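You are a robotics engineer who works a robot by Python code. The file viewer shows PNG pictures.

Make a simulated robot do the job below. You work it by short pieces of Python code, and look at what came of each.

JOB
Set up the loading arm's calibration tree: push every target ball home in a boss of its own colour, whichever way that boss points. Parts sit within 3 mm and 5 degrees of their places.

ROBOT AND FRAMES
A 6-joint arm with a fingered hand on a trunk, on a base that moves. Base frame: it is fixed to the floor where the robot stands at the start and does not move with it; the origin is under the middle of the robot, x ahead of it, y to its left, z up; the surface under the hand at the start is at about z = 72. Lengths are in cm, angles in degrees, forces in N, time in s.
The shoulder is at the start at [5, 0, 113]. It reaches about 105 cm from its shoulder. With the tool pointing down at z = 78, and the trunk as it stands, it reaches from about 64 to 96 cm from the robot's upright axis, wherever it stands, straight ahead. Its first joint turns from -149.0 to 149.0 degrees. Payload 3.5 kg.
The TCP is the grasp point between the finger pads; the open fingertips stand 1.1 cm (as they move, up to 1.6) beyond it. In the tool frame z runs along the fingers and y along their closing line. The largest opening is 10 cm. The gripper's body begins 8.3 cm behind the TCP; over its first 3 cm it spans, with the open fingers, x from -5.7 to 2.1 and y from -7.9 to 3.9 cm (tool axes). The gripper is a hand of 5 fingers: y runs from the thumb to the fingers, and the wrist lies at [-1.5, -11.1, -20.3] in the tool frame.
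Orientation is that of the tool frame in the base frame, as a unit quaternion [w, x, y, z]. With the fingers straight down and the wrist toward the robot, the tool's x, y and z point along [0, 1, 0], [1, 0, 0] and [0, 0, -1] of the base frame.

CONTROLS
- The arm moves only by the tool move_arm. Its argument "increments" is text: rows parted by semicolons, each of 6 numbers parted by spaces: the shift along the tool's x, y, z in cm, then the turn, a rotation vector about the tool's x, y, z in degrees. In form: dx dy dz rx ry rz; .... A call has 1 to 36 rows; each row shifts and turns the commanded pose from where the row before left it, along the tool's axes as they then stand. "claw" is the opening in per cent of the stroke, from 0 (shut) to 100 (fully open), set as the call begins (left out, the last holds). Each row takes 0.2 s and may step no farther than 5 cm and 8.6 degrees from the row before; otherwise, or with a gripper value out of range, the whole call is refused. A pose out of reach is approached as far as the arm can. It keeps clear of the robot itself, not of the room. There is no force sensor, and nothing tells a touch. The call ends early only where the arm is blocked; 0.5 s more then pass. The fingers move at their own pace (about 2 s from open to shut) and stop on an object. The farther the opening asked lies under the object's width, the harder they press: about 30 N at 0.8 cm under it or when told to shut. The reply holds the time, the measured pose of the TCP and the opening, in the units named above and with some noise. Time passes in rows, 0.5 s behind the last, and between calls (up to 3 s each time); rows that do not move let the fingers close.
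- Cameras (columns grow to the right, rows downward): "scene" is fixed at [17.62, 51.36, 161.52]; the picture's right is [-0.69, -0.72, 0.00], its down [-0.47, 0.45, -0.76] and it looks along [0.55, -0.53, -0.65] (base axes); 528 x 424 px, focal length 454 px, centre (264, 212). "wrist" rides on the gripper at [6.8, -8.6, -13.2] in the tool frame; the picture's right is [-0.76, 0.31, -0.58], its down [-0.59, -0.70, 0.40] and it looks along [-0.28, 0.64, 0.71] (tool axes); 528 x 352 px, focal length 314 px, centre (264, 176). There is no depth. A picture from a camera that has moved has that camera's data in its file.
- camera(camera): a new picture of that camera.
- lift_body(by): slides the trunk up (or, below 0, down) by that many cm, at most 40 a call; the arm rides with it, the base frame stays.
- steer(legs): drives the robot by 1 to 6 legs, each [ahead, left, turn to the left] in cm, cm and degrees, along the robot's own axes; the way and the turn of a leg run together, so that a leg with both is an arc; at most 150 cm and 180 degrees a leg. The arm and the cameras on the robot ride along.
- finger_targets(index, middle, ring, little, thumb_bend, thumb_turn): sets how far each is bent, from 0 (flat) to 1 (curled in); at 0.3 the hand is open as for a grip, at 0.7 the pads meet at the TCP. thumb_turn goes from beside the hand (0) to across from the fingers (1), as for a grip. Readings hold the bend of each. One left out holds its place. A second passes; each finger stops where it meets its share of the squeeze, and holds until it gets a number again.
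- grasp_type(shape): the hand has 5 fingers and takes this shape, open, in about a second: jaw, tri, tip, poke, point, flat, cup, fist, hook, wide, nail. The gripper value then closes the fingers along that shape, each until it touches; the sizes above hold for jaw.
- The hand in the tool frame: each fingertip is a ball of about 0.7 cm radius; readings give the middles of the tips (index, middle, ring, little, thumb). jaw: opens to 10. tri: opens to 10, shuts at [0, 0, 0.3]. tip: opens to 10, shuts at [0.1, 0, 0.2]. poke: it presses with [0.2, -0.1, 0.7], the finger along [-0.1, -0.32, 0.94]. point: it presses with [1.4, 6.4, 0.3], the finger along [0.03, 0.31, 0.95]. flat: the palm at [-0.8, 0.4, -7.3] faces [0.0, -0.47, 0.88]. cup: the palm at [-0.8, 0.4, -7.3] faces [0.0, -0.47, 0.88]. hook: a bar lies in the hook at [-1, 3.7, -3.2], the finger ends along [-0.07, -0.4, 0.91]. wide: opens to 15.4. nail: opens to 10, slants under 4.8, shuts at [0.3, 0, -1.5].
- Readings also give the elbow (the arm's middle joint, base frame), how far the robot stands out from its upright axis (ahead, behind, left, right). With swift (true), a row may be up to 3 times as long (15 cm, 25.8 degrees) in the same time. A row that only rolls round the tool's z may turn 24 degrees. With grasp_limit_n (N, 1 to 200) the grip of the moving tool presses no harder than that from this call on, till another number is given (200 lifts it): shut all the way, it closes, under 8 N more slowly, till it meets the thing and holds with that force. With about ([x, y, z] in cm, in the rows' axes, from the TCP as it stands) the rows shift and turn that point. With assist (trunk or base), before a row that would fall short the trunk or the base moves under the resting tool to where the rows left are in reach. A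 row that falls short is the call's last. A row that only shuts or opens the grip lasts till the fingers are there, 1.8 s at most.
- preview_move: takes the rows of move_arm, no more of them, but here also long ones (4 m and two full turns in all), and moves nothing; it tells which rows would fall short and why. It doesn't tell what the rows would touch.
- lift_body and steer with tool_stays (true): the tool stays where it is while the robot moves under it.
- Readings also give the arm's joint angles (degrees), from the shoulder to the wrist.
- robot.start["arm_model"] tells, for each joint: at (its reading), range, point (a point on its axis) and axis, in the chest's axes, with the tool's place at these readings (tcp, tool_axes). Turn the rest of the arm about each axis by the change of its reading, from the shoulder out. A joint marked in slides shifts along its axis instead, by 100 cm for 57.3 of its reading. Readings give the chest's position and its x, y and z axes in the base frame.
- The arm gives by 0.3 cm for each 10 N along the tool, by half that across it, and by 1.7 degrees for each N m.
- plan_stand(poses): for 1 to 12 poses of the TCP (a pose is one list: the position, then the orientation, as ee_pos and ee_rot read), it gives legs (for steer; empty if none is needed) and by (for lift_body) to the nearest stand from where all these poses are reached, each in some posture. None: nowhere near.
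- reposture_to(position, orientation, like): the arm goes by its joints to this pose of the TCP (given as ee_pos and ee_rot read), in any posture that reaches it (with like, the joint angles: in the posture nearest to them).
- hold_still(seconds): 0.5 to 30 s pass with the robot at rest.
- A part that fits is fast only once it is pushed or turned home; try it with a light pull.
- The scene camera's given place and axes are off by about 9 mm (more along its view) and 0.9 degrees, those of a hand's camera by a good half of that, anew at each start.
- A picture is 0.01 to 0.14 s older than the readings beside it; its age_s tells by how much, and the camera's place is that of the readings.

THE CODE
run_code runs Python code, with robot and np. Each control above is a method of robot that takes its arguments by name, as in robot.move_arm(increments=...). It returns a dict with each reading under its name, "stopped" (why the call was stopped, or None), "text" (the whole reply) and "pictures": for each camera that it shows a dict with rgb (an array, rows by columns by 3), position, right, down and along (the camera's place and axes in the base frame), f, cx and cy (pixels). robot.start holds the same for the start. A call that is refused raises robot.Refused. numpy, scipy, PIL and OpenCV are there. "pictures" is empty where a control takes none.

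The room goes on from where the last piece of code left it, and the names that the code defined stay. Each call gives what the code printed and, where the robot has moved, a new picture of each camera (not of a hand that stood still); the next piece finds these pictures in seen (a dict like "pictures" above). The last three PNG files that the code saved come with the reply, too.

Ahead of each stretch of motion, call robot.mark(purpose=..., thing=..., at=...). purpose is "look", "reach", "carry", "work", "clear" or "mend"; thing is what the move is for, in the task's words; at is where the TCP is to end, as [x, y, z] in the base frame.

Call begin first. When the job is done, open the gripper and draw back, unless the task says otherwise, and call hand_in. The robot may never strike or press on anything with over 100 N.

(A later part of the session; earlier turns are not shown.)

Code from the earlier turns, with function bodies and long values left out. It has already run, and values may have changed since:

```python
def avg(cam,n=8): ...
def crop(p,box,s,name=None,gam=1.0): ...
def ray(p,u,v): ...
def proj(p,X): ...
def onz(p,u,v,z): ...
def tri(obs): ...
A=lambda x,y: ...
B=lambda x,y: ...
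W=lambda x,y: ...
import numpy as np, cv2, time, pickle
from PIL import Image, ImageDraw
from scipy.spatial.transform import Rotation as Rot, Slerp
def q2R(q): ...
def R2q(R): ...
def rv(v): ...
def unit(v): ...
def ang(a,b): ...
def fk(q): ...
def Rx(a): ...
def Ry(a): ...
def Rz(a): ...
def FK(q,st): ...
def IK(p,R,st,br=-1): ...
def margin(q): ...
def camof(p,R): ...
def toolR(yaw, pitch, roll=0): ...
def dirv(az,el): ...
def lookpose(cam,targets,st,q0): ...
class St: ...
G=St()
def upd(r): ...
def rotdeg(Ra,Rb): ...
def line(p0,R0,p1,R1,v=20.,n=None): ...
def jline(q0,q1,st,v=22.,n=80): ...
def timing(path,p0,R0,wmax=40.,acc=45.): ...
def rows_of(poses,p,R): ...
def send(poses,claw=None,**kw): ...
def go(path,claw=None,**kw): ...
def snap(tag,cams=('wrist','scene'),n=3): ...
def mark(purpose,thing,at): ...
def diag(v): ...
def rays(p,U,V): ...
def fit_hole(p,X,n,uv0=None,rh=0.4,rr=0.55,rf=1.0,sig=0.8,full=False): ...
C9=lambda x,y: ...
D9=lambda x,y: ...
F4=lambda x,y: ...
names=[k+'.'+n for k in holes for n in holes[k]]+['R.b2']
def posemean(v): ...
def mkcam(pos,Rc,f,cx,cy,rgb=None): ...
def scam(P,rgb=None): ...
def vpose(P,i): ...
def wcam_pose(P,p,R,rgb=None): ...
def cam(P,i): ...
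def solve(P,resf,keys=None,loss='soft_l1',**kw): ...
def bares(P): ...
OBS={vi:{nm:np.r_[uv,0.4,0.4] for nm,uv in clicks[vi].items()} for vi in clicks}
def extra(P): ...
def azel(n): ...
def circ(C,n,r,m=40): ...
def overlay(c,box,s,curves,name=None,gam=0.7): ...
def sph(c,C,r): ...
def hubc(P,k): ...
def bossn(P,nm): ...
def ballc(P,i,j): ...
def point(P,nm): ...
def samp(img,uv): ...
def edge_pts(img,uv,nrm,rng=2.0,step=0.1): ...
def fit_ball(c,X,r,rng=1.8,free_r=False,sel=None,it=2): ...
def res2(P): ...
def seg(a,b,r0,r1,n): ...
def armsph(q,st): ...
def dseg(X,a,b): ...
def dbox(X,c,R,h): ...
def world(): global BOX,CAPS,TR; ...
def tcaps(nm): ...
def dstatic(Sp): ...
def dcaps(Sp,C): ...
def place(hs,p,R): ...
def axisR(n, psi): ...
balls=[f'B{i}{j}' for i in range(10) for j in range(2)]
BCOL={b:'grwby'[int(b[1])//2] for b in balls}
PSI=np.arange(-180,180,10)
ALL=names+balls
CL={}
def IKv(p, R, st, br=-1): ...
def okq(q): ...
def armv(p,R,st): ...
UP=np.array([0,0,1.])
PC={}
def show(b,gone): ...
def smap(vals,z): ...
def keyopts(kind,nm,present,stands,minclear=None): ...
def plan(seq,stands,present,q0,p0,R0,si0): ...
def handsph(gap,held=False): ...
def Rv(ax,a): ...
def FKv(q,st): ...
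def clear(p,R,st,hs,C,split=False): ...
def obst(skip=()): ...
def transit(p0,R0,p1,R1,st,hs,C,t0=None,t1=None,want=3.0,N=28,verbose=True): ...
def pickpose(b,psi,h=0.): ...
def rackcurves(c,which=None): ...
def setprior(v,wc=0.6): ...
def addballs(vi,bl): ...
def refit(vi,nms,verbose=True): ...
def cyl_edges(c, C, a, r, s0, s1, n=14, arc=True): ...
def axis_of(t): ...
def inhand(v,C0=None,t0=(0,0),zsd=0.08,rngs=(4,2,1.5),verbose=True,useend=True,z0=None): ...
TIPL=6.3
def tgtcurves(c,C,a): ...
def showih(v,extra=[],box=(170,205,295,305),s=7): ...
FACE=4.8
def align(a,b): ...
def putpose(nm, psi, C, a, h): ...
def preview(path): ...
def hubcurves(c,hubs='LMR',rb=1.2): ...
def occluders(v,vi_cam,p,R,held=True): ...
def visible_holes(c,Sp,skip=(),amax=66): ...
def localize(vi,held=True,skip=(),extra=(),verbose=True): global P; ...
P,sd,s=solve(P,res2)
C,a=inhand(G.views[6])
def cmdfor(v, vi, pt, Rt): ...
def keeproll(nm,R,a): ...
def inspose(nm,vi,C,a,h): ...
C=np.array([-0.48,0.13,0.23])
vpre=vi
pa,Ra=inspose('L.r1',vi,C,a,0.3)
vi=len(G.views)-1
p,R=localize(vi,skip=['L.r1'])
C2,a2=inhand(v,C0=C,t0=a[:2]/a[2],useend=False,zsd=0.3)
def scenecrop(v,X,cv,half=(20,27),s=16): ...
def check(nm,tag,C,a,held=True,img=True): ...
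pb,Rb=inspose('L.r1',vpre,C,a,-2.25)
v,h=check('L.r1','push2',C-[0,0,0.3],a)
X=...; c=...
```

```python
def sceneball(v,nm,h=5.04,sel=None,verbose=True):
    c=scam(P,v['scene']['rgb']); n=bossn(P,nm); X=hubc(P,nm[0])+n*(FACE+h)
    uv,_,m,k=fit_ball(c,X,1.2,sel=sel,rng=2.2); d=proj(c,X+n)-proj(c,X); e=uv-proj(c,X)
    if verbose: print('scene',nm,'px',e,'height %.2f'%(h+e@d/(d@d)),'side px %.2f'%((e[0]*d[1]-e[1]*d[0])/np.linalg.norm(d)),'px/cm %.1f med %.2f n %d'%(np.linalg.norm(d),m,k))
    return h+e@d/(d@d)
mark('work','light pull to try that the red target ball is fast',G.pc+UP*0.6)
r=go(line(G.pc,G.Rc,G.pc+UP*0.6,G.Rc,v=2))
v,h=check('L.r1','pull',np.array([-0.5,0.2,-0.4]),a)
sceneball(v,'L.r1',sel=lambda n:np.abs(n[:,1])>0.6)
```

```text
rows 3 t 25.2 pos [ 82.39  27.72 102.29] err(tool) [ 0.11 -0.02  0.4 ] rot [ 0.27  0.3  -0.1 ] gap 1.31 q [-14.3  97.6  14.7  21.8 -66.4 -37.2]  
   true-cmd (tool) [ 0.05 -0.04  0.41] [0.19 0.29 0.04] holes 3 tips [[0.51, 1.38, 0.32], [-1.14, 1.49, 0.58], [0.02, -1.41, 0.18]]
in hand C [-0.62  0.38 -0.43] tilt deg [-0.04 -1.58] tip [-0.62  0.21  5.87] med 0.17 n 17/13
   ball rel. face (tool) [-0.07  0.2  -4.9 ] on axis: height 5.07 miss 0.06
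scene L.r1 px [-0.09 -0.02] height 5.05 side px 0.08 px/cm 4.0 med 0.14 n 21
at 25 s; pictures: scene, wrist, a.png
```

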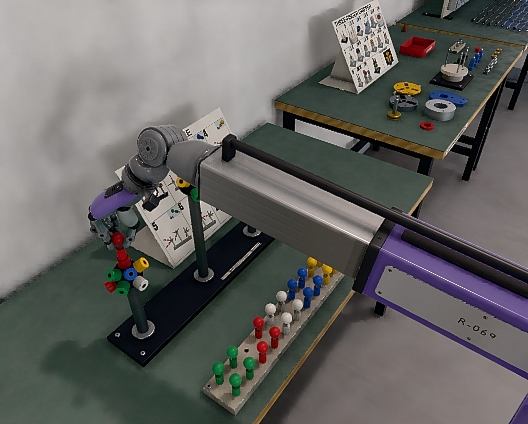

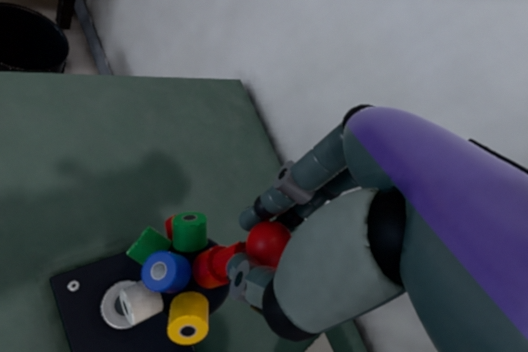

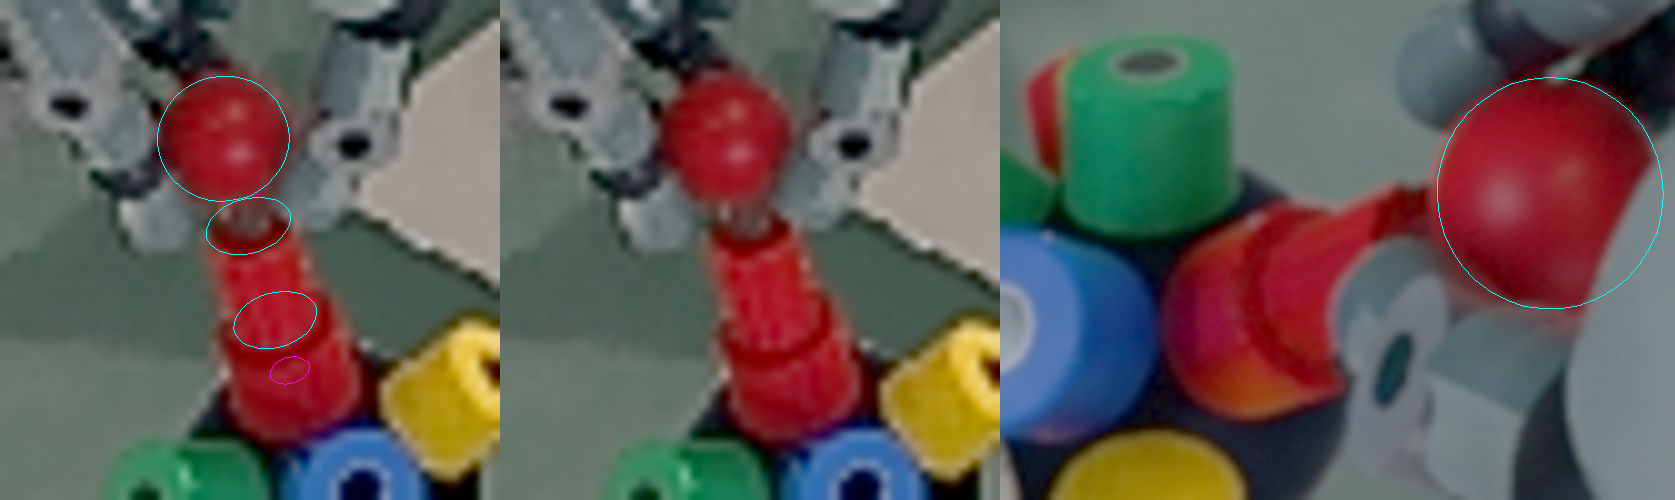

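```python
BALLH=5.04; GB=np.array([-0.38,0.0,0.25]); GH=np.array([-0.48,0.13,0.25]); G.present.add('L.r1'); G.done=[('B21','L.r1')]
for i in (8,9,10,11): OBS.pop(i,None); P.pop(('v',i),None)
def tcaps(nm):
    if nm[0]=='B': c=point(P,nm); n=np.array([0,0,1.])
    else: n=bossn(P,nm); c=hubc(P,nm[0])+n*(4.8+BALLH)
    return np.array([np.r_[c,c,1.2],np.r_[c-n*2.6,c-n*4.6,0.85]])
def tables():
    global CL,PC
    HO=handsph(3.8); HC=handsph(1.8,True)[:-9]; TC=np.concatenate([tcaps(n) for n in ALL]); BC=np.concatenate([tcaps(b) for b in balls]); CL={};PC={}
    for nm in names:
        n=bossn(P,nm); c=hubc(P,nm[0])+n*(4.8+BALLH); rows=[]
        for psi in PSI:
            R=axisR(n,psi); Sp=np.concatenate([place(HO,c+n*d-R@GH,R) for d in(-0.3,2,4,6)]+[place(HC,c-R@GH,R)])
            dt=dcaps(Sp,TC).min(0).reshape(-1,2).min(1); dt[ALL.index(nm)]=99; rows.append(np.r_[dstatic(Sp).min(),dt])
        CL[nm]=np.array(rows)
    for b in balls:
        c=point(P,b); rows=[]
        for psi in PSI:
            R=axisR(UP,psi); Sp=np.concatenate([place(HO,c+UP*d-R@GB,R) for d in(0,1)]+[place(HC,c-R@GB,R)])
            dt=dcaps(Sp,BC).min(0).reshape(-1,2).min(1); dt[balls.index(b)]=99; rows.append(dt)
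        PC[b]=np.array(rows)
PSI=np.arange(-180,180,5); tables()
_cache={}
def keyopts(kind,nm,present,stands):
    out=[]
    for k,psi in enumerate(PSI):
        if kind=='pick':
            if abs(psi)>110: continue
            m=[i for i,x in enumerate(balls) if x in present and x!=nm]; cl=PC[nm][k][m].min() if m else 9
            if cl<0.42: continue
            n=UP;c=point(P,nm);ds=(0,4,8); pen=max(0,1.0-cl)*1.2
        else:
            if k%2: continue
            m=[0]+[1+i for i,x in enumerate(ALL) if x in present and x!=nm]; cl=CL[nm][k][m].min()
            if cl<2.0: continue
            n=bossn(P,nm);c=hubc(P,nm[0])+n*(4.8+BALLH);ds=(-0.6,2,5); pen=max(0,3.5-cl)*0.3
        R=axisR(n,psi); qs=[IKv(c+n*d-R@GB,R,stands,-1) for d in ds]; ok=np.all([okq(q) for q in qs],0)
        if not ok.any(): continue
        C=np.concatenate([tcaps(x) for x in present if x!=nm]); idx=np.where(ok)[0]
        Sp=np.concatenate([armv(c+n*d-R@GB,R,stands[idx]) for d in (ds[0],ds[-1])],1); ca=np.minimum(dstatic(Sp).min(-1),dcaps(Sp,C).min((-1,-2)))
        for si,cv in zip(idx,ca):
            if cv<3: continue
            q=qs[-1][si]; pq=max(0,30-abs(q[4]))*0.03+max(0,abs(q[4])-100)*0.03+max(0,6-cv)*0.2
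            out.append((si,psi,q,c+n*ds[-1]-R@GB,R,pen+pq,cl,cv))
    return out
def plan(seq,stands,present,q0,p0,R0,si0,shiftcost=5):
    present=set(present); prev=[(si0,0,q0,p0,R0,0,0,0)]; cost=np.zeros(1); hist=[]
    for b,nm in seq:
        for kind,x in(('pick',b),('put',nm)):
            if x is None: continue
            o=keyopts(kind,x,present,stands)
            if not o: print('none',x); return 1e9,[]
            qa=np.array([a[2] for a in prev]);qb=np.array([a[2] for a in o]);sa=stands[[a[0] for a in prev]];sb=stands[[a[0] for a in o]]
            Ra=np.array([a[4] for a in prev]);Rb=np.array([a[4] for a in o]);pa=np.array([a[3] for a in prev]);pb=np.array([a[3] for a in o])
            an=np.degrees(np.arccos(np.clip((Ra.reshape(-1,9)@Rb.reshape(-1,9).T-1)/2,-1,1)))
            dq=np.abs(qa[:,None,3:]-qb[None,:,3:]).sum(-1); dS=np.linalg.norm(sa[:,None,:3]-sb[None,:,:3],axis=-1)
            dp=np.linalg.norm((pa-sa[:,:3])[:,None]-(pb-sb[:,:3])[None],axis=-1)
            T=np.hypot(dp/23,an/40)+dq*0.005+(dS>0.1)*((shiftcost if kind=='put' else shiftcost+4)+dS/12)+np.array([a[5] for a in o])+cost[:,None]
            hist.append((kind,x,o,T.argmin(0))); cost=T.min(0); prev=o
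            if kind=='pick': present.discard(x)
            else: present.add(x)
    j=cost.argmin(); res=[]
    for kind,x,o,bk in hist[::-1]: res.append((kind,x,stands[o[j][0]])+o[j][1:]); j=bk[j]
    return cost.min(),res[::-1]
def showplan(PL):
    for a,b in zip(PL[::2],PL[1::2]): print(a[1],a[2][:2].round(),a[3],'cl %.1f'%a[8],'->',b[1].ljust(5),b[2][:2].round(),b[3],b[4].round(),'cl %.1f %.1f'%b[8:10])
stands=np.array([G.stand]+[[x,y,113,0] for x in(-3,1,5,9,12) for y in(-36,-30,-22,-12,0,12,22,28)],float)
stands=stands[stands[:,:2]@TR[:2,0]<53.3-37]
SEQ=list(zip(['B31','B20','B30','B61','B60','B71','B70','B81','B80','B91','B90','B11','B10','B01','B00','B41','B40','B51','B50'],
 ['L.r2','R.r','M.r','R.b2','R.b1','M.b','L.b','R.y2','R.y1','L.y','M.y','R.g','M.g','L.g2','L.g1','L.w','M.w1','R.w','M.w2']))
t=time.time();c_,PL=plan(SEQ,stands,G.present,G.q,G.pc,G.Rc,0);print(c_,time.time()-t); showplan(PL)
```

```text
147.72360940611406 7.759809255599976
B31 [0. 0.] -55 cl 1.1 -> L.r2  [ 1. 22.] -90 [-31.  80.  18. -69. -85. -31.] cl 3.7 20.3
B20 [ 1. 22.] -40 cl 0.6 -> R.r   [  9. -36.] 10 [  8.  88.  15.  75. -75. -42.] cl 3.7 21.4
B30 [  9. -36.] -55 cl 1.1 -> M.r   [  9. -36.] 10 [-10.  95.   8.  72. -48. -31.] cl 3.7 15.3
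B61 [  9. -36.] -40 cl 0.4 -> R.b2  [  9. -36.] 50 [ 11.  74.  18.  93. -80. -11.] cl 3.7 12.1
B60 [  1. -22.] -35 cl 0.8 -> R.b1  [  1. -22.] -40 [  1. 101.  18.  29. -77. -51.] cl 3.7 18.2
B71 [  1. -22.] -55 cl 1.1 -> M.b   [  1. -22.] -50 [-15. 100.   4.  43. -34. -80.] cl 3.7 19.4
B70 [  1. -22.] -55 cl 1.1 -> L.b   [  1. -22.] -90 [-40.  96.  11.   0. -45. -70.] cl 3.7 16.0
B81 [  1. -22.] -55 cl 1.1 -> R.y2  [  1. -22.] -10 [ 19.  66.  16. 130. -82. -89.] cl 2.1 4.7
B80 [  1. -22.] -55 cl 1.1 -> R.y1  [  1. -22.] -60 [  14.   89.    9.   77.  -70. -120.] cl 3.1 17.2
B91 [  1. -22.] -70 cl 1.7 -> L.y   [  1. -22.] -50 [ -17.   83.    9.   96.  -51. -116.] cl 3.6 7.1
B90 [  1. -22.] -50 cl 13.0 -> M.y   [  1. -22.] -70 [-38. 102.  18. -40. -74. -27.] cl 3.7 17.7
B11 [  1. -22.] -40 cl 0.4 -> R.g   [  1. -22.] -80 [ 10.  66.   6. 115. -65. 152.] cl 3.7 11.0
B10 [  1. -22.] -30 cl 1.0 -> M.g   [  1. -22.] -100 [-38.  80.   5. -85. -31. -44.] cl 3.3 18.8
B01 [  1. -22.] -100 cl 1.5 -> L.g2  [ 1. 12.] -140 [-38.  82.  11. -54. -79. -88.] cl 2.6 18.0
B00 [ 1. 12.] -75 cl 12.8 -> L.g1  [ 1. 12.] -100 [-27.  97.  17. -22. -86. -53.] cl 2.5 15.8
B41 [ 1. 12.] -55 cl 1.1 -> L.w   [ 1. 12.] -80 [  2.  62.   1. 121. -61. 145.] cl 3.7 6.5
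B40 [ 1. 12.] -45 cl 1.1 -> M.w1  [ 1. 12.] -30 [ 10. 110.  18.  28. -85. -47.] cl 3.4 15.5
B51 [ 1. 12.] -55 cl 1.2 -> R.w   [ 1. 12.] -80 [  19.   94.    7.   30.  -51. -121.] cl 3.6 12.9
B50 [ 1. 12.] -75 cl 9.0 -> M.w2  [ 1. 12.] -50 [  26.   67.   14.  139. -102. -136.] cl 3.7 5.1
at 25 s; pictures: none, as the robot has not moved
```

```python
OPEN=37; SHUT=7
def release_path(back=3.0):
    z=G.Rc[:,2]; return line(G.pc,G.Rc,G.pc-z*back,G.Rc,v=10),G.pc-z*back,-z
def plan_pick(b,psi,released=True):
    p1,R1=pickpose(b,psi); pa=p1+UP*2.8; hs=handsph(OPEN/10+0.1)
    if released: pre,p0,t0=release_path()
    else: pre,p0,t0=[],G.pc,None
    tr=transit(p0,G.Rc,pa,R1,G.stand,hs,obst(),t0,UP); fin=line(pa,R1,p1,R1,v=7)
    cl=clear(np.array([a[0] for a in fin]),np.array([a[1] for a in fin]),G.stand,hs,obst([b])).min()
    print('pick',b,'q',IK(p1,R1,G.stand).round(1),'clear at rack %.2f'%cl)
    assert G.lastclear.min()>0.9 and G.lastmargin.min()>0.4 and cl>0.35 and margin(IK(p1,R1,G.stand)).min()>0.4
    return pre,tr+fin,p1
CN=dict(r='red',b='blue',y='yellow',g='green',w='white')
HN_=dict(L='left',M='middle',R='right')
def do_pick(b,psi,released=True):
    pre,path,p1=plan_pick(b,psi,released)
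    if released:
        mark('clear',CN[G.done[-1][1][2]]+' target ball, now home',pre[-1][0])
        r=send([(G.pc,G.Rc)],claw=OPEN)
    mark('reach',CN[BCOL[b]]+' target ball',p1)
    r=go(pre+path)
    assert not r['stopped'] and np.linalg.norm(G.pm-G.pc)<0.5
    r=send([(G.pc,G.Rc)],claw=SHUT); print('tips',G.tips[[0,1,4]].tolist())
    G.held=b; G.present.discard(b)
    v=snap('grip '+b,n=2); setprior(v); return v
v=do_pick('B31',-55)
C,a=inhand(v,useend=True); showih(v).save('a.png')
```

```text
transit len 39 (direct 35) rot 17 (direct 17) clear [1.6 2.2 2.3 2.9 4.  5.5 6.4 6.9 8.1 8.6 9.4 6.6 4.2 2.3] min 1.6 margin [132.6  36.4   7.  127.3  43.8  94.6] bend max -67
pick B31 q [  1.2  76.4   4.6  37.4 -65.  -79.2] clear at rack 1.10
rows 1 t 26.7 pos [ 82.44  27.55 102.55] err(tool) [-0.05 -0.11  0.14] rot [0.12 0.23 0.01] gap 3.77 q [-14.3  97.7  14.7  21.7 -66.4 -37.1]  
rows 15 t 30.7 pos [62.73  9.64 79.51] err(tool) [-0.04 -0.06 -0.02] rot [ 0.06 -0.25  0.15] gap 3.67 q [  1.1  76.4   4.5  37.4 -64.7 -79.1]  
rows 1 t 32.3 pos [62.76  9.63 79.51] err(tool) [-0.07 -0.06 -0.02] rot [-0.07 -0.34  0.15] gap 0.44 q [  1.2  76.4   4.5  37.5 -64.6 -79.2]  
tips [[0.95, -0.1, -0.09], [-1.23, 2.35, 0.6], [-0.07, -0.77, 0.01]]
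in hand C [-0.5   0.45  0.23] tilt deg [ 2.79 -2.97] tip [-0.2   0.12  6.51] med 0.15 n 8/28
at 32 s; pictures: scene, wrist, a.png
```

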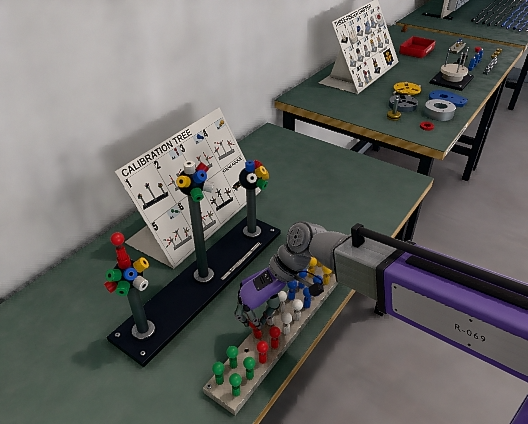

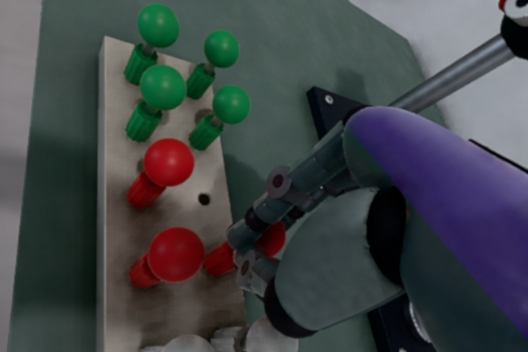

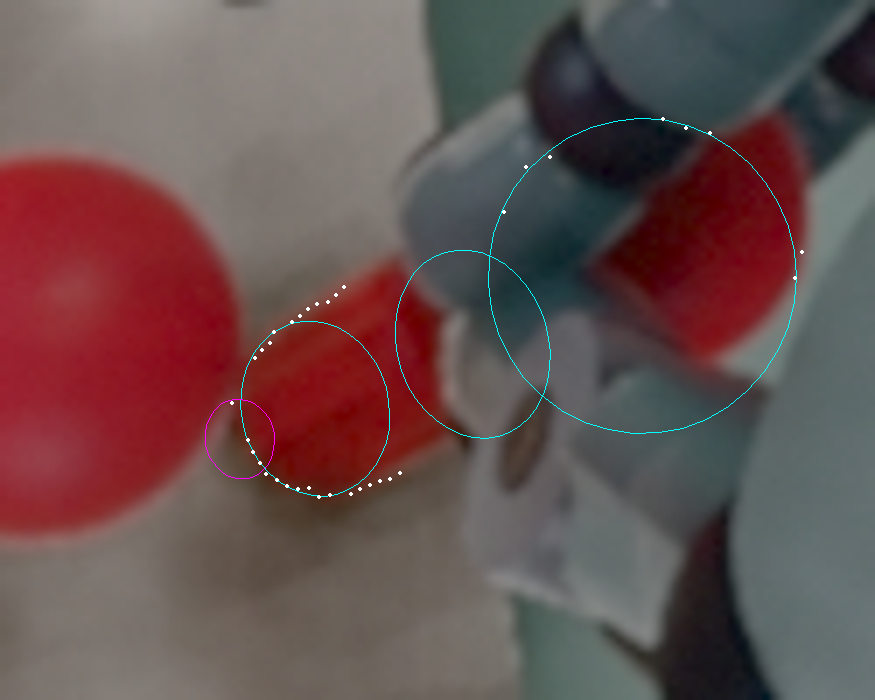

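```python
print(G.tips,G.r['bend'])
vi=len(G.views)-1; P[('v',vi)]=np.zeros(6); v['sd']=np.array([.1,.1,.1,.15,.15,.15])
def localize_rack(vi,bl):
    global P
    v=G.views[vi]; P[('v',vi)]=np.zeros(6); addballs(vi,[(b,None) for b in bl])
    for b in bl: OBS[vi][b][2:]=0.35
    ks=list(OBS[vi]); X=np.array([point(P,k) for k in ks]); o=np.array([OBS[vi][k] for k in ks])
    def res(Q): return np.r_[Q[('v',vi)]/v['sd'],((proj(cam(Q,vi),X)-o[:,:2])/o[:,2:]).ravel()]
    P,sd,s=solve(P,res,[('v',vi)]); p,R=vpose(P,vi)
    print('true-cmd (tool)',v['Rc'].T@(p-v['pc']),np.degrees(Rot.from_matrix(v['Rc'].T@R).as_rotvec())); return p,R
p,R=localize_rack(vi,['B00','B01','B10','B11','B20','B30'])
print('nominal ball in tool',R.T@(point(P,'B31')-p))
c=cam(P,vi); X=point(P,'B31')
overlay(c,(170,190,310,305),7,tgtcurves(c,X,-UP),'a.png',gam=0.5)
scenecrop(v,X-UP*2,tgtcurves(scam(P),X,-UP),half=(25,25),s=14).save('b.png')
```

```text
[[ 0.95 -0.1  -0.09]
 [-1.23  2.35  0.6 ]
 [-2.69  0.94  0.  ]
 [-4.31  1.07 -1.12]
 [-0.07 -0.77  0.01]] [0.74, 0.56, 0.69, 0.69, 0.66, 1.0]
B00 [158.82  26.62] [-1.4  -1.55] r 1.204 med 0.09 n 39
B01 [221.8  49.7] [-1.44 -1.28] r 1.197 med 0.07 n 39
B10 [163.11  88.04] [-1.97 -1.56] r 1.236 med 0.20 n 37
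B11 [231.27 105.12] [-1.35 -1.15] r 1.199 med 0.08 n 39
B20 [169.54 162.59] [-1.42 -1.19] r 1.211 med 0.09 n 39
B30 [176.75 254.93] [-1.45 -0.22] r 1.234 med 0.22 n 38
true-cmd (tool) [-0.12  0.01  0.06] [-0.07 -0.14  0.18]
nominal ball in tool [-0.26 -0.01  0.19]
at 32 s; pictures: a.png, b.png
```

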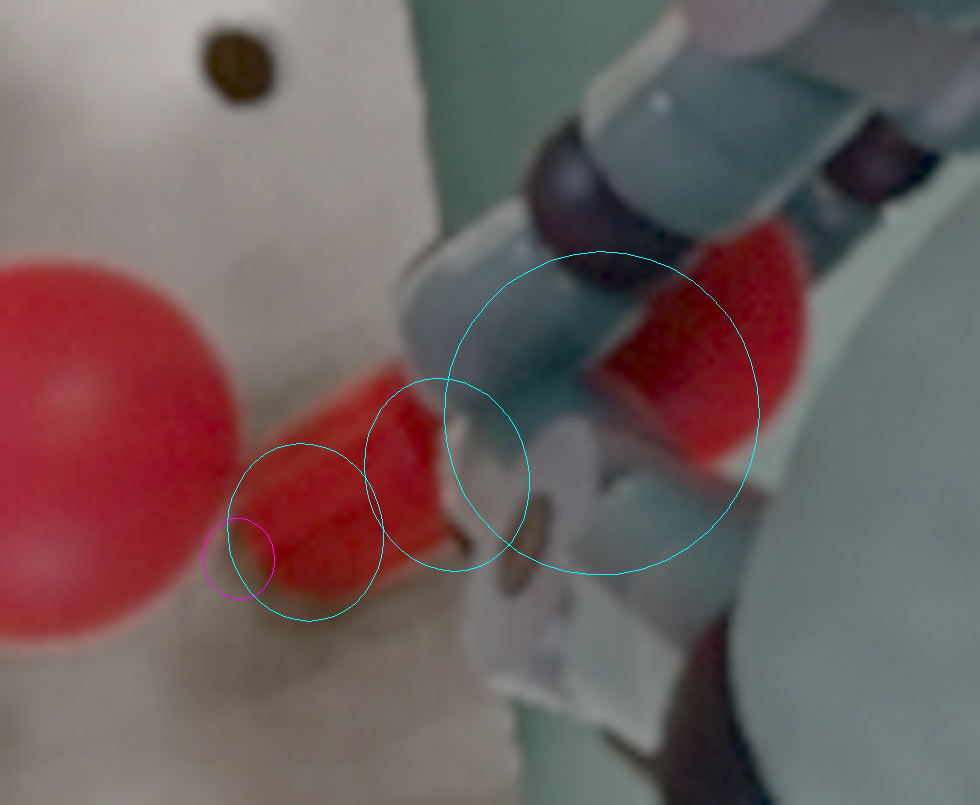

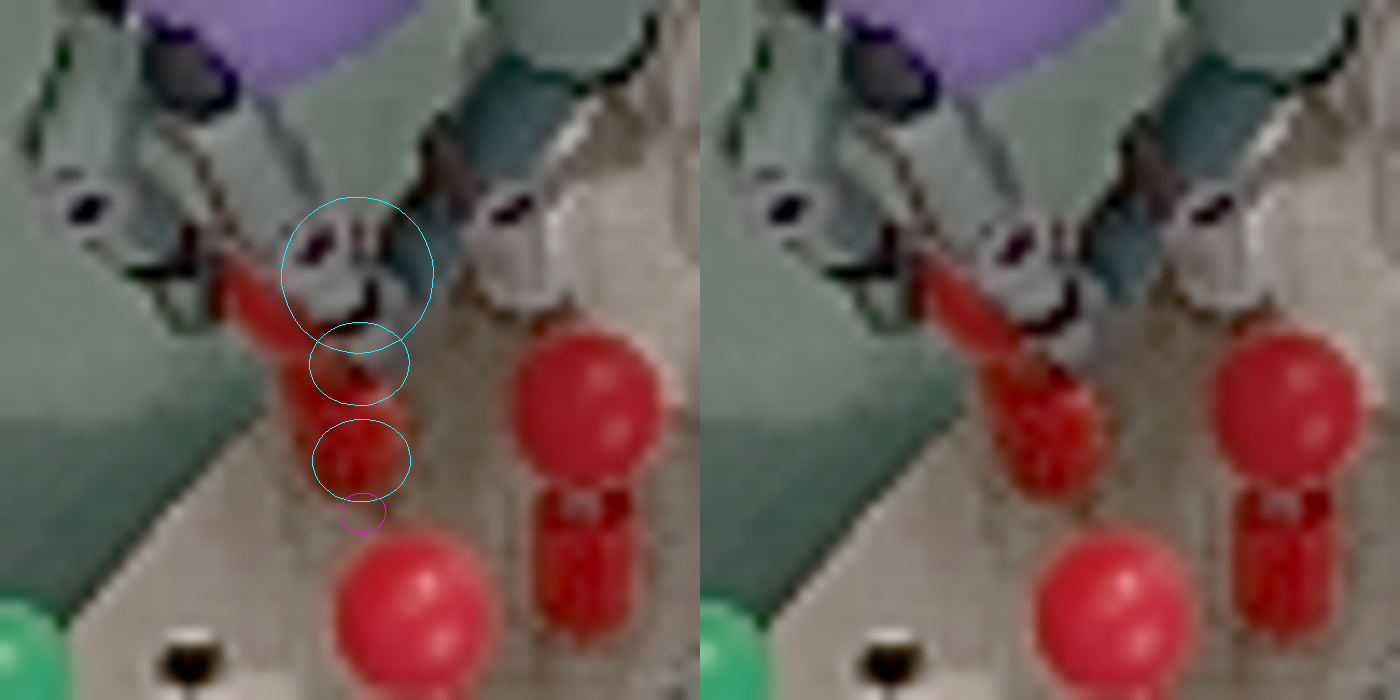

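```python
mark('mend','red target ball, gripped lopsided: grip anew',G.pc)
r=send([(G.pc,G.Rc)],claw=OPEN); print(G.tips[[0,1,4]].tolist())
G.present.add('B31')
v=snap('reopen B31'); setprior(v); vi=len(G.views)-1
p,R=localize_rack(vi,['B00','B01','B10','B11','B20','B30'])
print('nominal ball in tool',R.T@(point(P,'B31')-p))
C,a=inhand(v,C0=R.T@(point(P,'B31')-p),rngs=(6,3,1.5)); showih(v).save('a.png')
scenecrop(v,X-UP*2,tgtcurves(scam(P),X,-UP),half=(25,25),s=12).save('b.png')
```

```text
rows 1 t 34.1 pos [62.77  9.67 79.48] err(tool) [-0.06 -0.02  0.01] rot [ 0.17 -0.27  0.15] gap 3.83 q [  1.1  76.4   4.5  37.4 -64.7 -79.1]  
[[0.49, 2.55, 0.38], [-1.13, 2.65, 0.34], [0.02, -2.64, 0.28]]
B00 [158.75  26.8 ] [-1.14 -1.3 ] r 1.200 med 0.06 n 39
B01 [221.91  49.8 ] [-1.22 -1.11] r 1.201 med 0.08 n 39
B10 [163.03  88.39] [-1.72 -1.35] r 1.235 med 0.25 n 38
B11 [231.36 105.38] [-1.16 -0.99] r 1.201 med 0.09 n 39
B20 [169.38 163.14] [-1.22 -1.03] r 1.212 med 0.10 n 38
B30 [176.42 255.59] [-1.4  -0.27] r 1.233 med 0.15 n 39
true-cmd (tool) [-0.11  0.04  0.05] [ 0.06 -0.08  0.14]
nominal ball in tool [-0.27 -0.04  0.2 ]
in hand C [-0.15 -0.1   0.05] tilt deg [-0.8   0.36] tip [-0.24 -0.06  6.35] med 0.27 n 39/25
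at 34 s; pictures: scene, wrist, a.png, b.png
```

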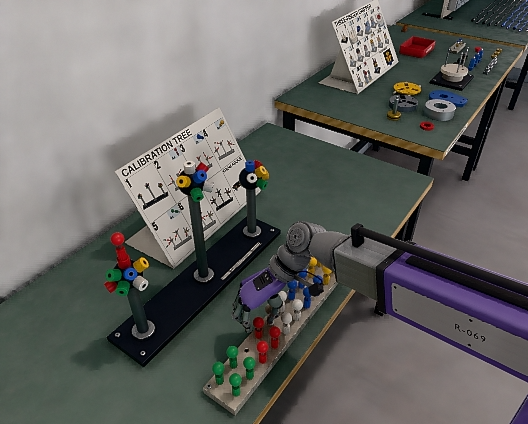

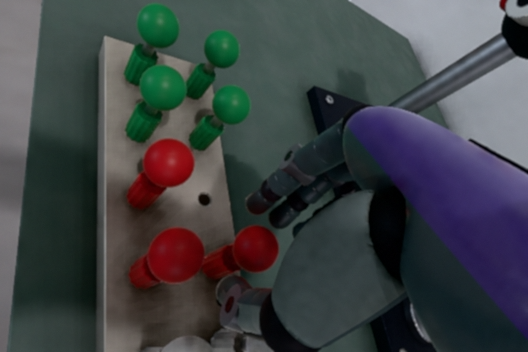

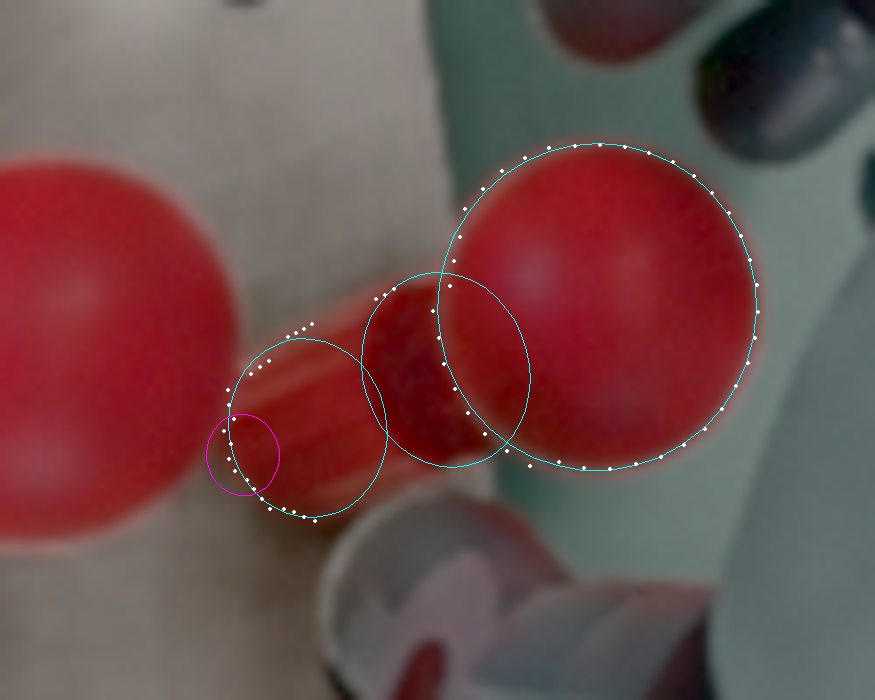

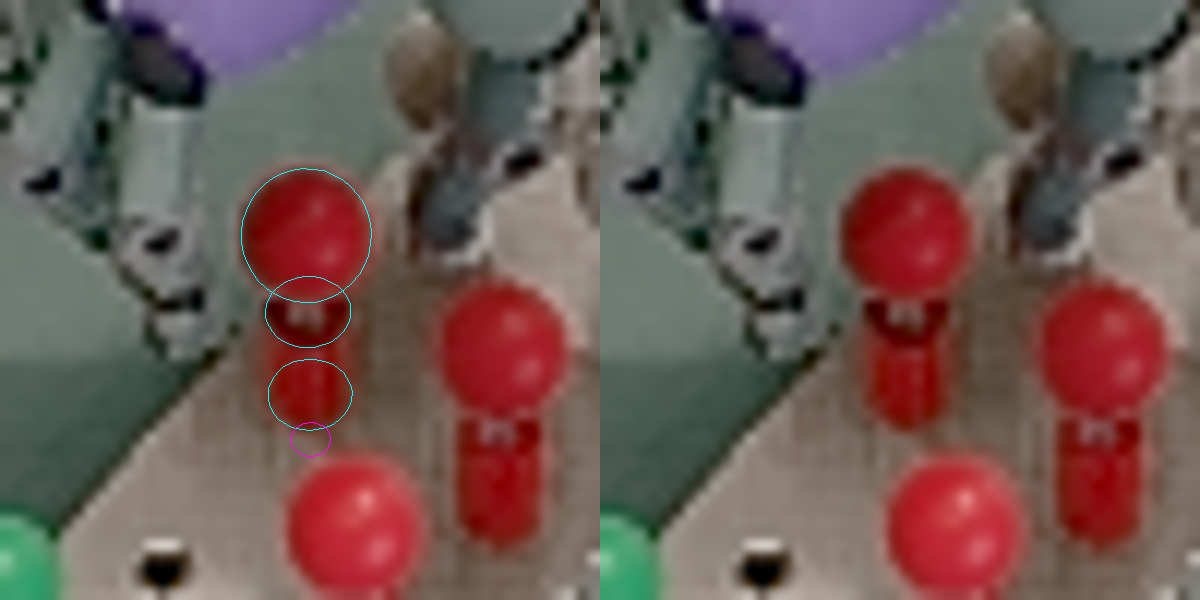

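```python
SHUT=12
p1=G.pc+G.Rc@np.array([-0.16,0.03,-0.03])
r=send([(p1,G.Rc)]); r=send([(G.pc,G.Rc)],claw=SHUT); print(G.tips.tolist(),r['bend'])
G.present.discard('B31')
v=snap('grip B31'); setprior(v); vi=len(G.views)-1
p,R=localize_rack(vi,['B00','B01','B10','B11','B20','B30'])
print('nominal ball in tool',R.T@(point(P,'B31')-p))
C,a=inhand(v,C0=R.T@(point(P,'B31')-p),rngs=(5,3,1.5)); showih(v).save('a.png')
```

```text
rows 1 t 34.6 pos [62.84  9.78 79.37] err(tool) [0.08 0.08 0.15] rot [ 0.17 -0.27  0.15] gap 3.76 q [  1.1  76.4   4.6  37.4 -64.8 -79. ]  
rows 1 t 36.2 pos [62.84  9.79 79.37] err(tool) [0.08 0.09 0.15] rot [ 0.06 -0.25  0.15] gap 1.51 q [  1.1  76.4   4.6  37.4 -64.7 -79.1]  
[[0.76, 1.73, 0.37], [-1.07, 1.68, 0.48], [-2.78, 1.05, 0.09], [-4.22, 1.33, -1.09], [0.05, -1.5, 0.15]] [0.61, 0.62, 0.68, 0.68, 0.62, 1.0]
B00 [156.4  25.8] [-1.4  -1.15] r 1.203 med 0.09 n 39
B01 [220.12  49.05] [-1.32 -0.94] r 1.200 med 0.08 n 39
B10 [160.6   87.47] [-1.87 -1.19] r 1.235 med 0.18 n 38
B11 [229.33 104.63] [-1.4  -0.87] r 1.200 med 0.10 n 39
B20 [166.75 162.43] [-1.36 -0.81] r 1.209 med 0.10 n 38
B30 [173.51 255.23] [-1.56  0.04] r 1.234 med 0.18 n 37
true-cmd (tool) [-0.08  0.06  0.07] [ 0.02 -0.09  0.14]
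nominal ball in tool [-0.14 -0.09  0.21]
in hand C [-0.13  0.29  0.11] tilt deg [-0.03 -4.68] tip [-0.14 -0.22  6.39] med 0.23 n 25/35
at 36 s; pictures: scene, wrist, a.png
```

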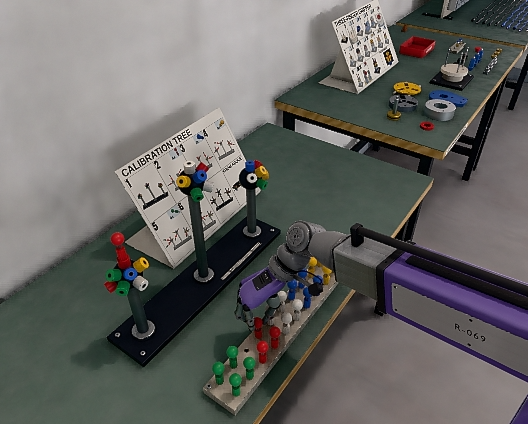

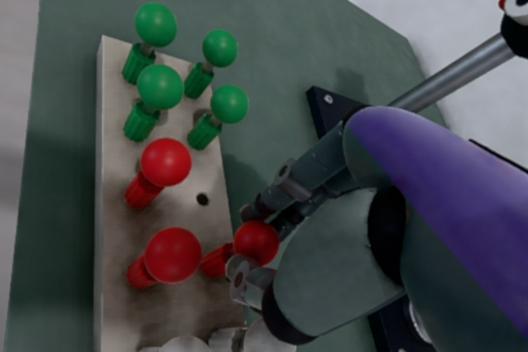

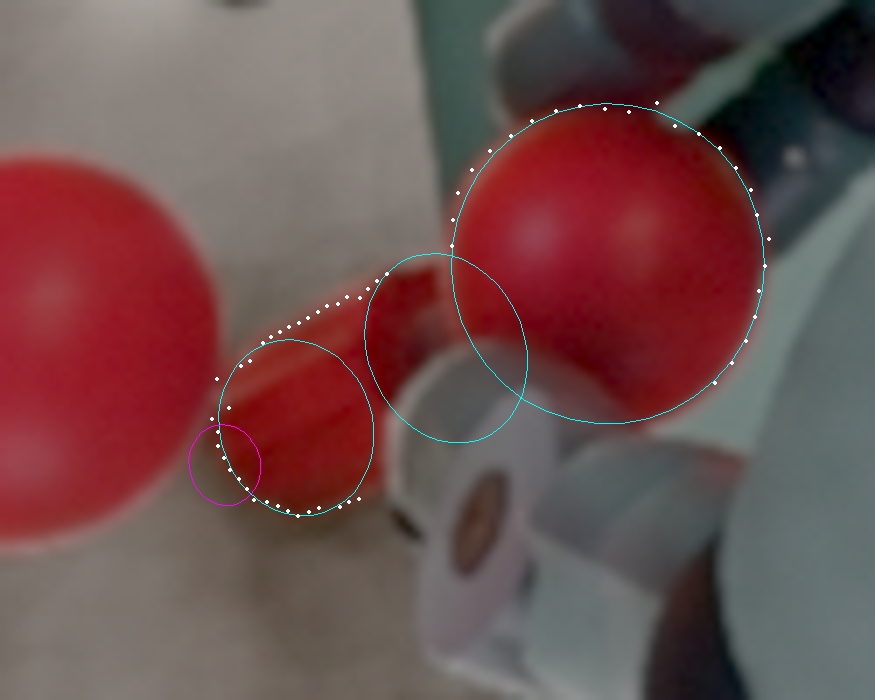

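```python
GB=np.array([-0.13,0.17,0.25]); GH=np.array([-0.15,0.15,0.22])
def lift_path(h):
    return line(G.pc,G.Rc,G.pc+UP*2,G.Rc,v=6)+line(G.pc+UP*2,G.Rc,G.pc+UP*h,G.Rc,v=16)
def shift_base(x,y):
    st0=G.stand.copy(); d=Rz(-st0[3])@np.array([x-st0[0],y-st0[1],0])
    sts=[st0+np.r_[x-st0[0],y-st0[1],0,0]*t for t in np.linspace(0,1,25)]
    cl=[clear((G.pc+np.r_[(s-st0)[:2],0])[None],G.Rc[None],s,handsph(2,True),obst()).min() for s in sts]
    print('ride clearance %.1f'%min(cl)); assert min(cl)>2.2
    r=robot.steer(legs=[[round(float(d[0]),1),round(float(d[1]),1),0]]); upd(r); print(r['stopped'],'t',r['clock'],'chest',G.st,'odo',r['robot x, y, heading'],'pos',G.pm,'q',G.q)
    # new commanded pose: the old one, moved with the base
    G.stand=G.st.copy(); G.stand[2]=st0[2]
    Rd=Rz(G.stand[3]-st0[3]); pc=G.stand[:3]+Rd@(G.pc-st0[:3]); Rc=Rd@G.Rc
    print('predicted',pc,'rot diff',np.degrees(Rot.from_matrix(G.Rm@Rc.T).as_rotvec()))
    G.pc,G.Rc=pc,Rc
    v=snap('rode',n=2); p,R=posemean(v); w=Rot.from_matrix(R@Rc.T).as_rotvec()
    G.pc=0.35*pc+0.65*p; G.Rc=Rz(np.degrees(w[2])*0.6)@Rc; v['pc'],v['Rc']=G.pc.copy(),G.Rc.copy(); setprior(v); diag(v)
    return v
mark('carry','red target ball to the left-facing red boss of the left hub',putpose('L.r2',-90,GH,np.array([0,0,1.]),2.8)[0])
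r=go(lift_path(11)); print(G.tips[[0,1,4]].tolist())
v=snap('lift B31'); setprior(v); C,a=inhand(v)
v=shift_base(1,24)
C,a=inhand(v); showih(v).save('a.png')
```

```text
rows 7 t 38.1 pos [62.85  9.7  90.5 ] err(tool) [0.03 0.01 0.02] rot [ 0.17 -0.27  0.15] gap 1.61 q [  1.1  87.8   3.7  34.8 -74.  -71.9]  
[[0.54, 1.65, 0.36], [-1.24, 1.63, 0.42], [-0.02, -1.59, 0.25]]
in hand C [-0.26  0.21  0.23] tilt deg [ 0.21 -1.75] tip [-0.24  0.02  6.52] med 0.18 n 22/33
ride clearance 3.7
None t 40.5 chest [  0.98  24.28 112.98   0.09] odo [0.89, 24.1, 0.2] pos [63.71 34.02 90.42] q [  1.1  87.8   3.7  34.9 -73.9 -71.9]
predicted [63.79 33.94 90.52] rot diff [-0.27 -0.17 -0.1 ]
cam-derived vs cmd [ 0.02 -0.03 -0.  ] [-0.25  0.   -0.21] | read vs cmd [-0.05  0.05 -0.05] [-0.27 -0.17  0.03]
in hand C [-0.27  0.07  0.22] tilt deg [0.52 0.18] tip [-0.21  0.09  6.52] med 0.11 n 25/35
at 41 s; pictures: scene, wrist, a.png
```

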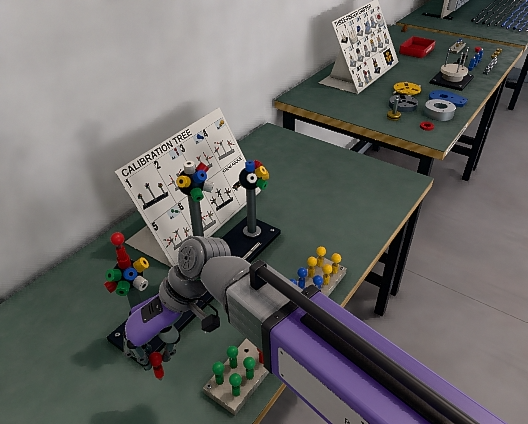

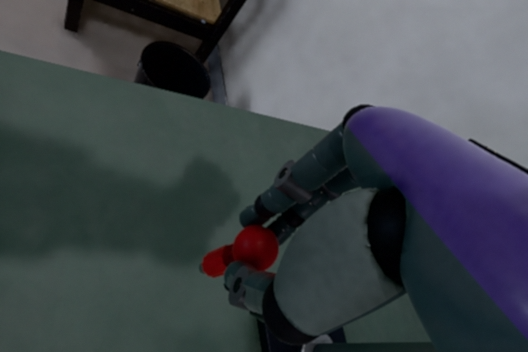

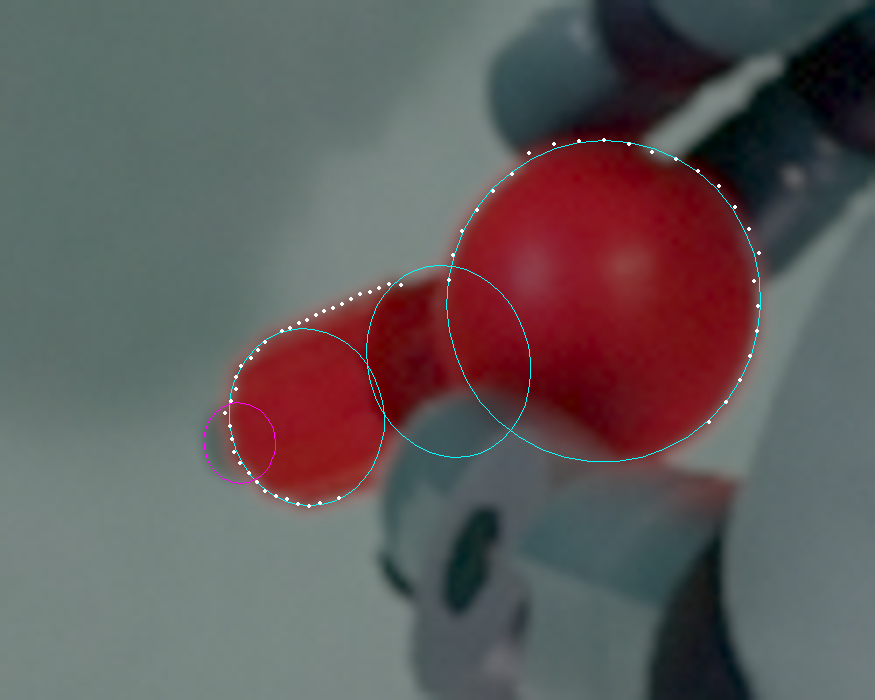

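```python
STAND=2.8
def do_carry(nm,psi,C=None,a=None,lift=0,go_=True):
    C=GH if C is None else C; a=np.array([0,0,1.]) if a is None else a
    p1,R1=putpose(nm,psi,C,a,STAND); n=bossn(P,nm)
    pre=[];p0=G.pc;t0=None
    if lift: pre=line(G.pc,G.Rc,G.pc+UP*1.8,G.Rc,v=6)+line(G.pc+UP*1.8,G.Rc,G.pc+UP*lift,G.Rc,v=14); p0=G.pc+UP*lift; t0=UP
    path=pre+transit(p0,G.Rc,p1,R1,G.stand,handsph(2.0,True),obst(),t0,n)
    ph,_=putpose(nm,psi,C,a,-1.9); print('q at standoff',IK(p1,R1,G.stand).round(1),'home',IK(ph,R1,G.stand).round(1))
    assert G.lastclear.min()>1.2 and G.lastmargin.min()>0.3 and margin(IK(ph,R1,G.stand)).min()>0.3
    if not go_: return path
    mark('carry',CN[nm[2]]+' target ball to a '+CN[nm[2]]+' boss of the '+HN_[nm[0]]+' hub',p1)
    r=go(path); assert not r['stopped']
    v=snap('pre '+nm); setprior(v); G.vpre=len(G.views)-1; G.nm=nm
    return v
def prelook(nm,C0=None,t0=(0,0),**kw):
    vi=G.vpre; v=G.views[vi]; p,R=localize(vi); C,a=inhand(v,C0=C0,t0=t0,**kw); G.ih=(C,a)
    print('   tips',v['tips'][[0,1,4]].tolist(),'tip-hole (tool)',R.T@(p+R@(C+a*TIPL)-hubc(P,nm[0])-bossn(P,nm)*FACE),'axis off %.1f'%ang(R@a,-bossn(P,nm)))
    c=cam(P,vi); box=(140,205,290,315); s=6
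    im=overlay(c,box,s,hubcurves(c,nm[0])+tgtcurves(c,p+R@C,R@a),gam=0.55); d=ImageDraw.Draw(im)
    for e in (v['ihe']-box[:2])*s: d.ellipse([e[0]-1.5,e[1]-1.5,e[0]+1.5,e[1]+1.5],fill='white')
    cs=scam(P,v['scene']['rgb']); u=proj(cs,p+R@(C+a*4)).astype(int); bx=(u[0]-30,u[1]-30,u[0]+30,u[1]+30)
    i2=overlay(cs,bx,11,tgtcurves(cs,p+R@C,R@a),gam=0.6)
    Image.fromarray(np.concatenate([im,i2],1)).save('a.png')
v=do_carry('L.r2',-90,C,a); prelook('L.r2',C,a[:2]/a[2])
```

```text
transit len 21 (direct 19) rot 96 (direct 95) clear [9.5 8.6 8.  7.5 6.9 6.4 6.4 6.8 5.9 4.8 4.  3.1 2.7 2.1] min 1.8 margin [117.5  41.9   3.3  94.5  31.6 100. ] bend max -71
q at standoff [-29.1  79.9  17.1 -69.5 -83.2 -32.3] home [-25.8  79.9  16.  -69.9 -80.2 -33.5]
rows 15 t 44.0 pos [81.64 41.55 92.09] err(tool) [-0.19 -0.   -0.06] rot [0.1  0.44 0.17] gap 1.44 q [-29.1  80.   17.  -69.3 -83.1 -32.2]  
   L.g1 res [0.07 0.09] rms 3.7 con 77 ang 50 
   L.g2 res [-0.07 -0.07] rms 3.6 con 43 ang 24 
   true-cmd (tool) [-0.04  0.04  0.02] [0.01 0.12 0.07] holes 2
in hand C [-0.21  0.01  0.16] tilt deg [1.61 0.23] tip [-0.04  0.03  6.46] med 0.11 n 27/33
   tips [[0.63, 1.52, 0.4], [-1.15, 1.48, 0.37], [0.0, -1.75, 0.23]] tip-hole (tool) [ 0.14 -0.04 -2.84] axis off 1.2
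at 44 s; pictures: scene, wrist, a.png
```

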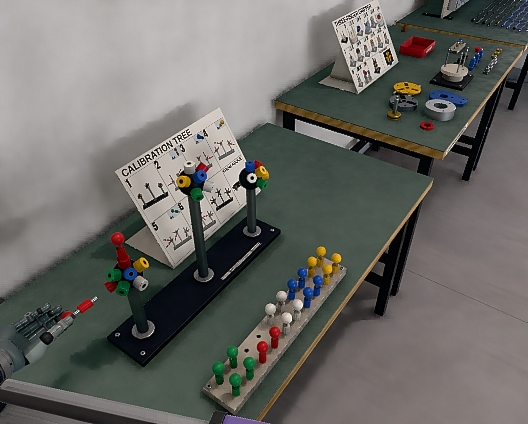

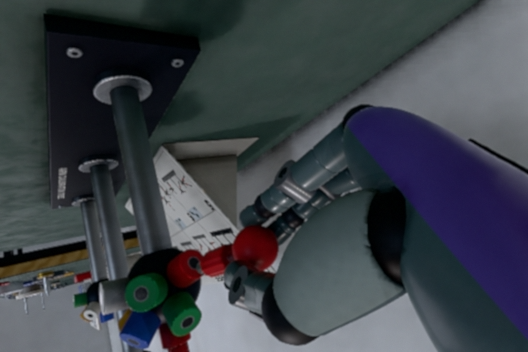

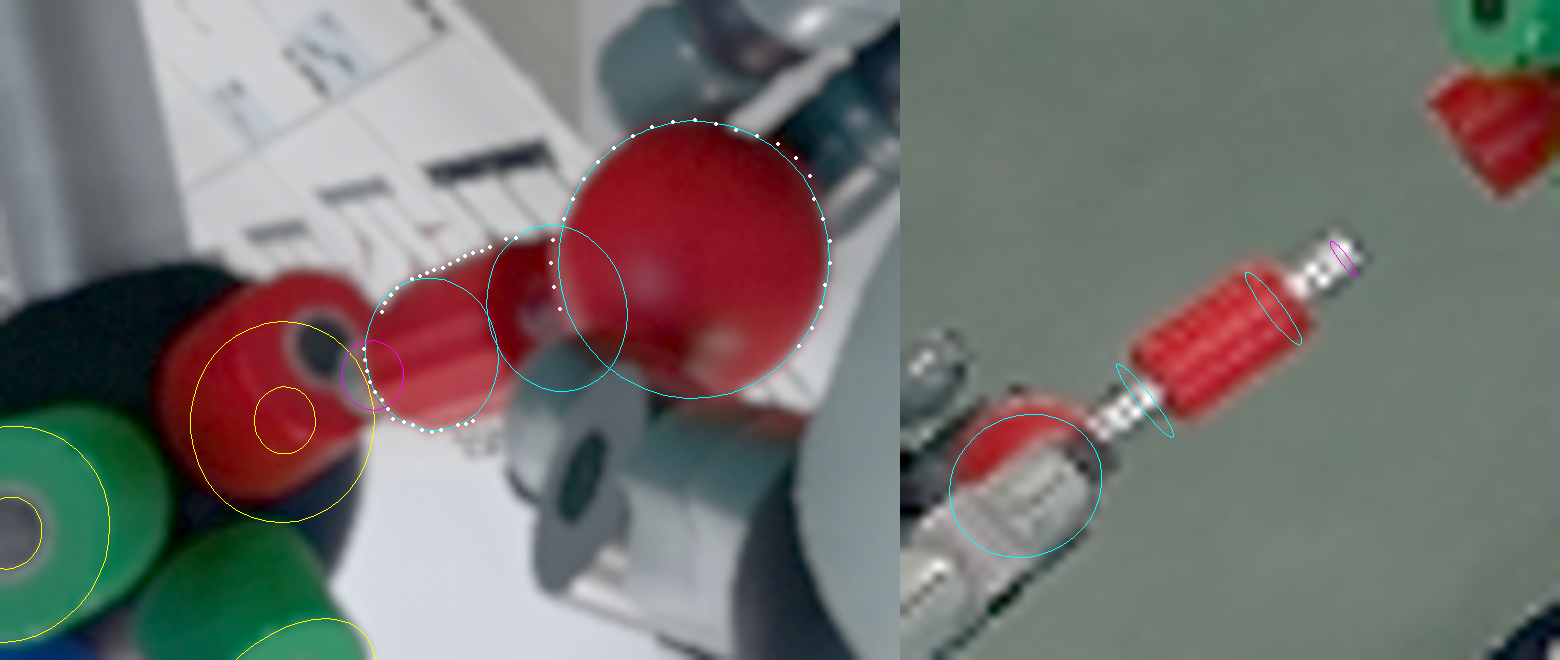

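```python
vi=G.vpre; c=cam(P,vi)
def dir_from_px(c,k,uv):
    d=ray(c,*uv); o=c['position']-hubc(P,k); b=d@o; X=o+d*(-b-np.sqrt(b*b-o@o+P['RB'][0]**2)); return unit(X)
n=dir_from_px(c,'L',(140+330/6,205+345/6)); print(azel(TR.T@n))
u=fit_hole(c,hubc(P,'L')+n*P['RB'][0],n,rf=0.8); n=dir_from_px(c,'L',u); print(u,azel(TR.T@n))
def bosssil(c,k,n):
    h=hubc(P,k); return [(circ(h+n*4.8,n,1.2),'cyan'),(circ(h+n*2.75,n,1.2),'yellow'),(circ(h+n*4.83,n,0.4),'cyan')]
i1=overlay(c,(150,235,220,305),9,bosssil(c,'L',n),gam=0.55)
cs=cam(P,'scene'); i2=overlay(cs,(95,272,125,302),21,bosssil(cs,'L',n),gam=0.55)
ae=azel(TR.T@n); nr=TR@dirv(-ae[0],ae[1])
c1=cam(P,1); i3=overlay(c1,(180,245,225,290),14,bosssil(c1,'R',nr),gam=0.55)
c0=cam(P,0); i4=overlay(c0,(98,88,128,118),21,bosssil(c0,'R',nr),gam=0.55)
Image.fromarray(np.concatenate([np.concatenate([i1,i2],1),np.concatenate([i3,i4],1)],0)).save('a.png')
```

```text
[-106.08  -12.38]
[194.17 263.22] [-104.93  -11.97]
at 44 s; pictures: a.png
```

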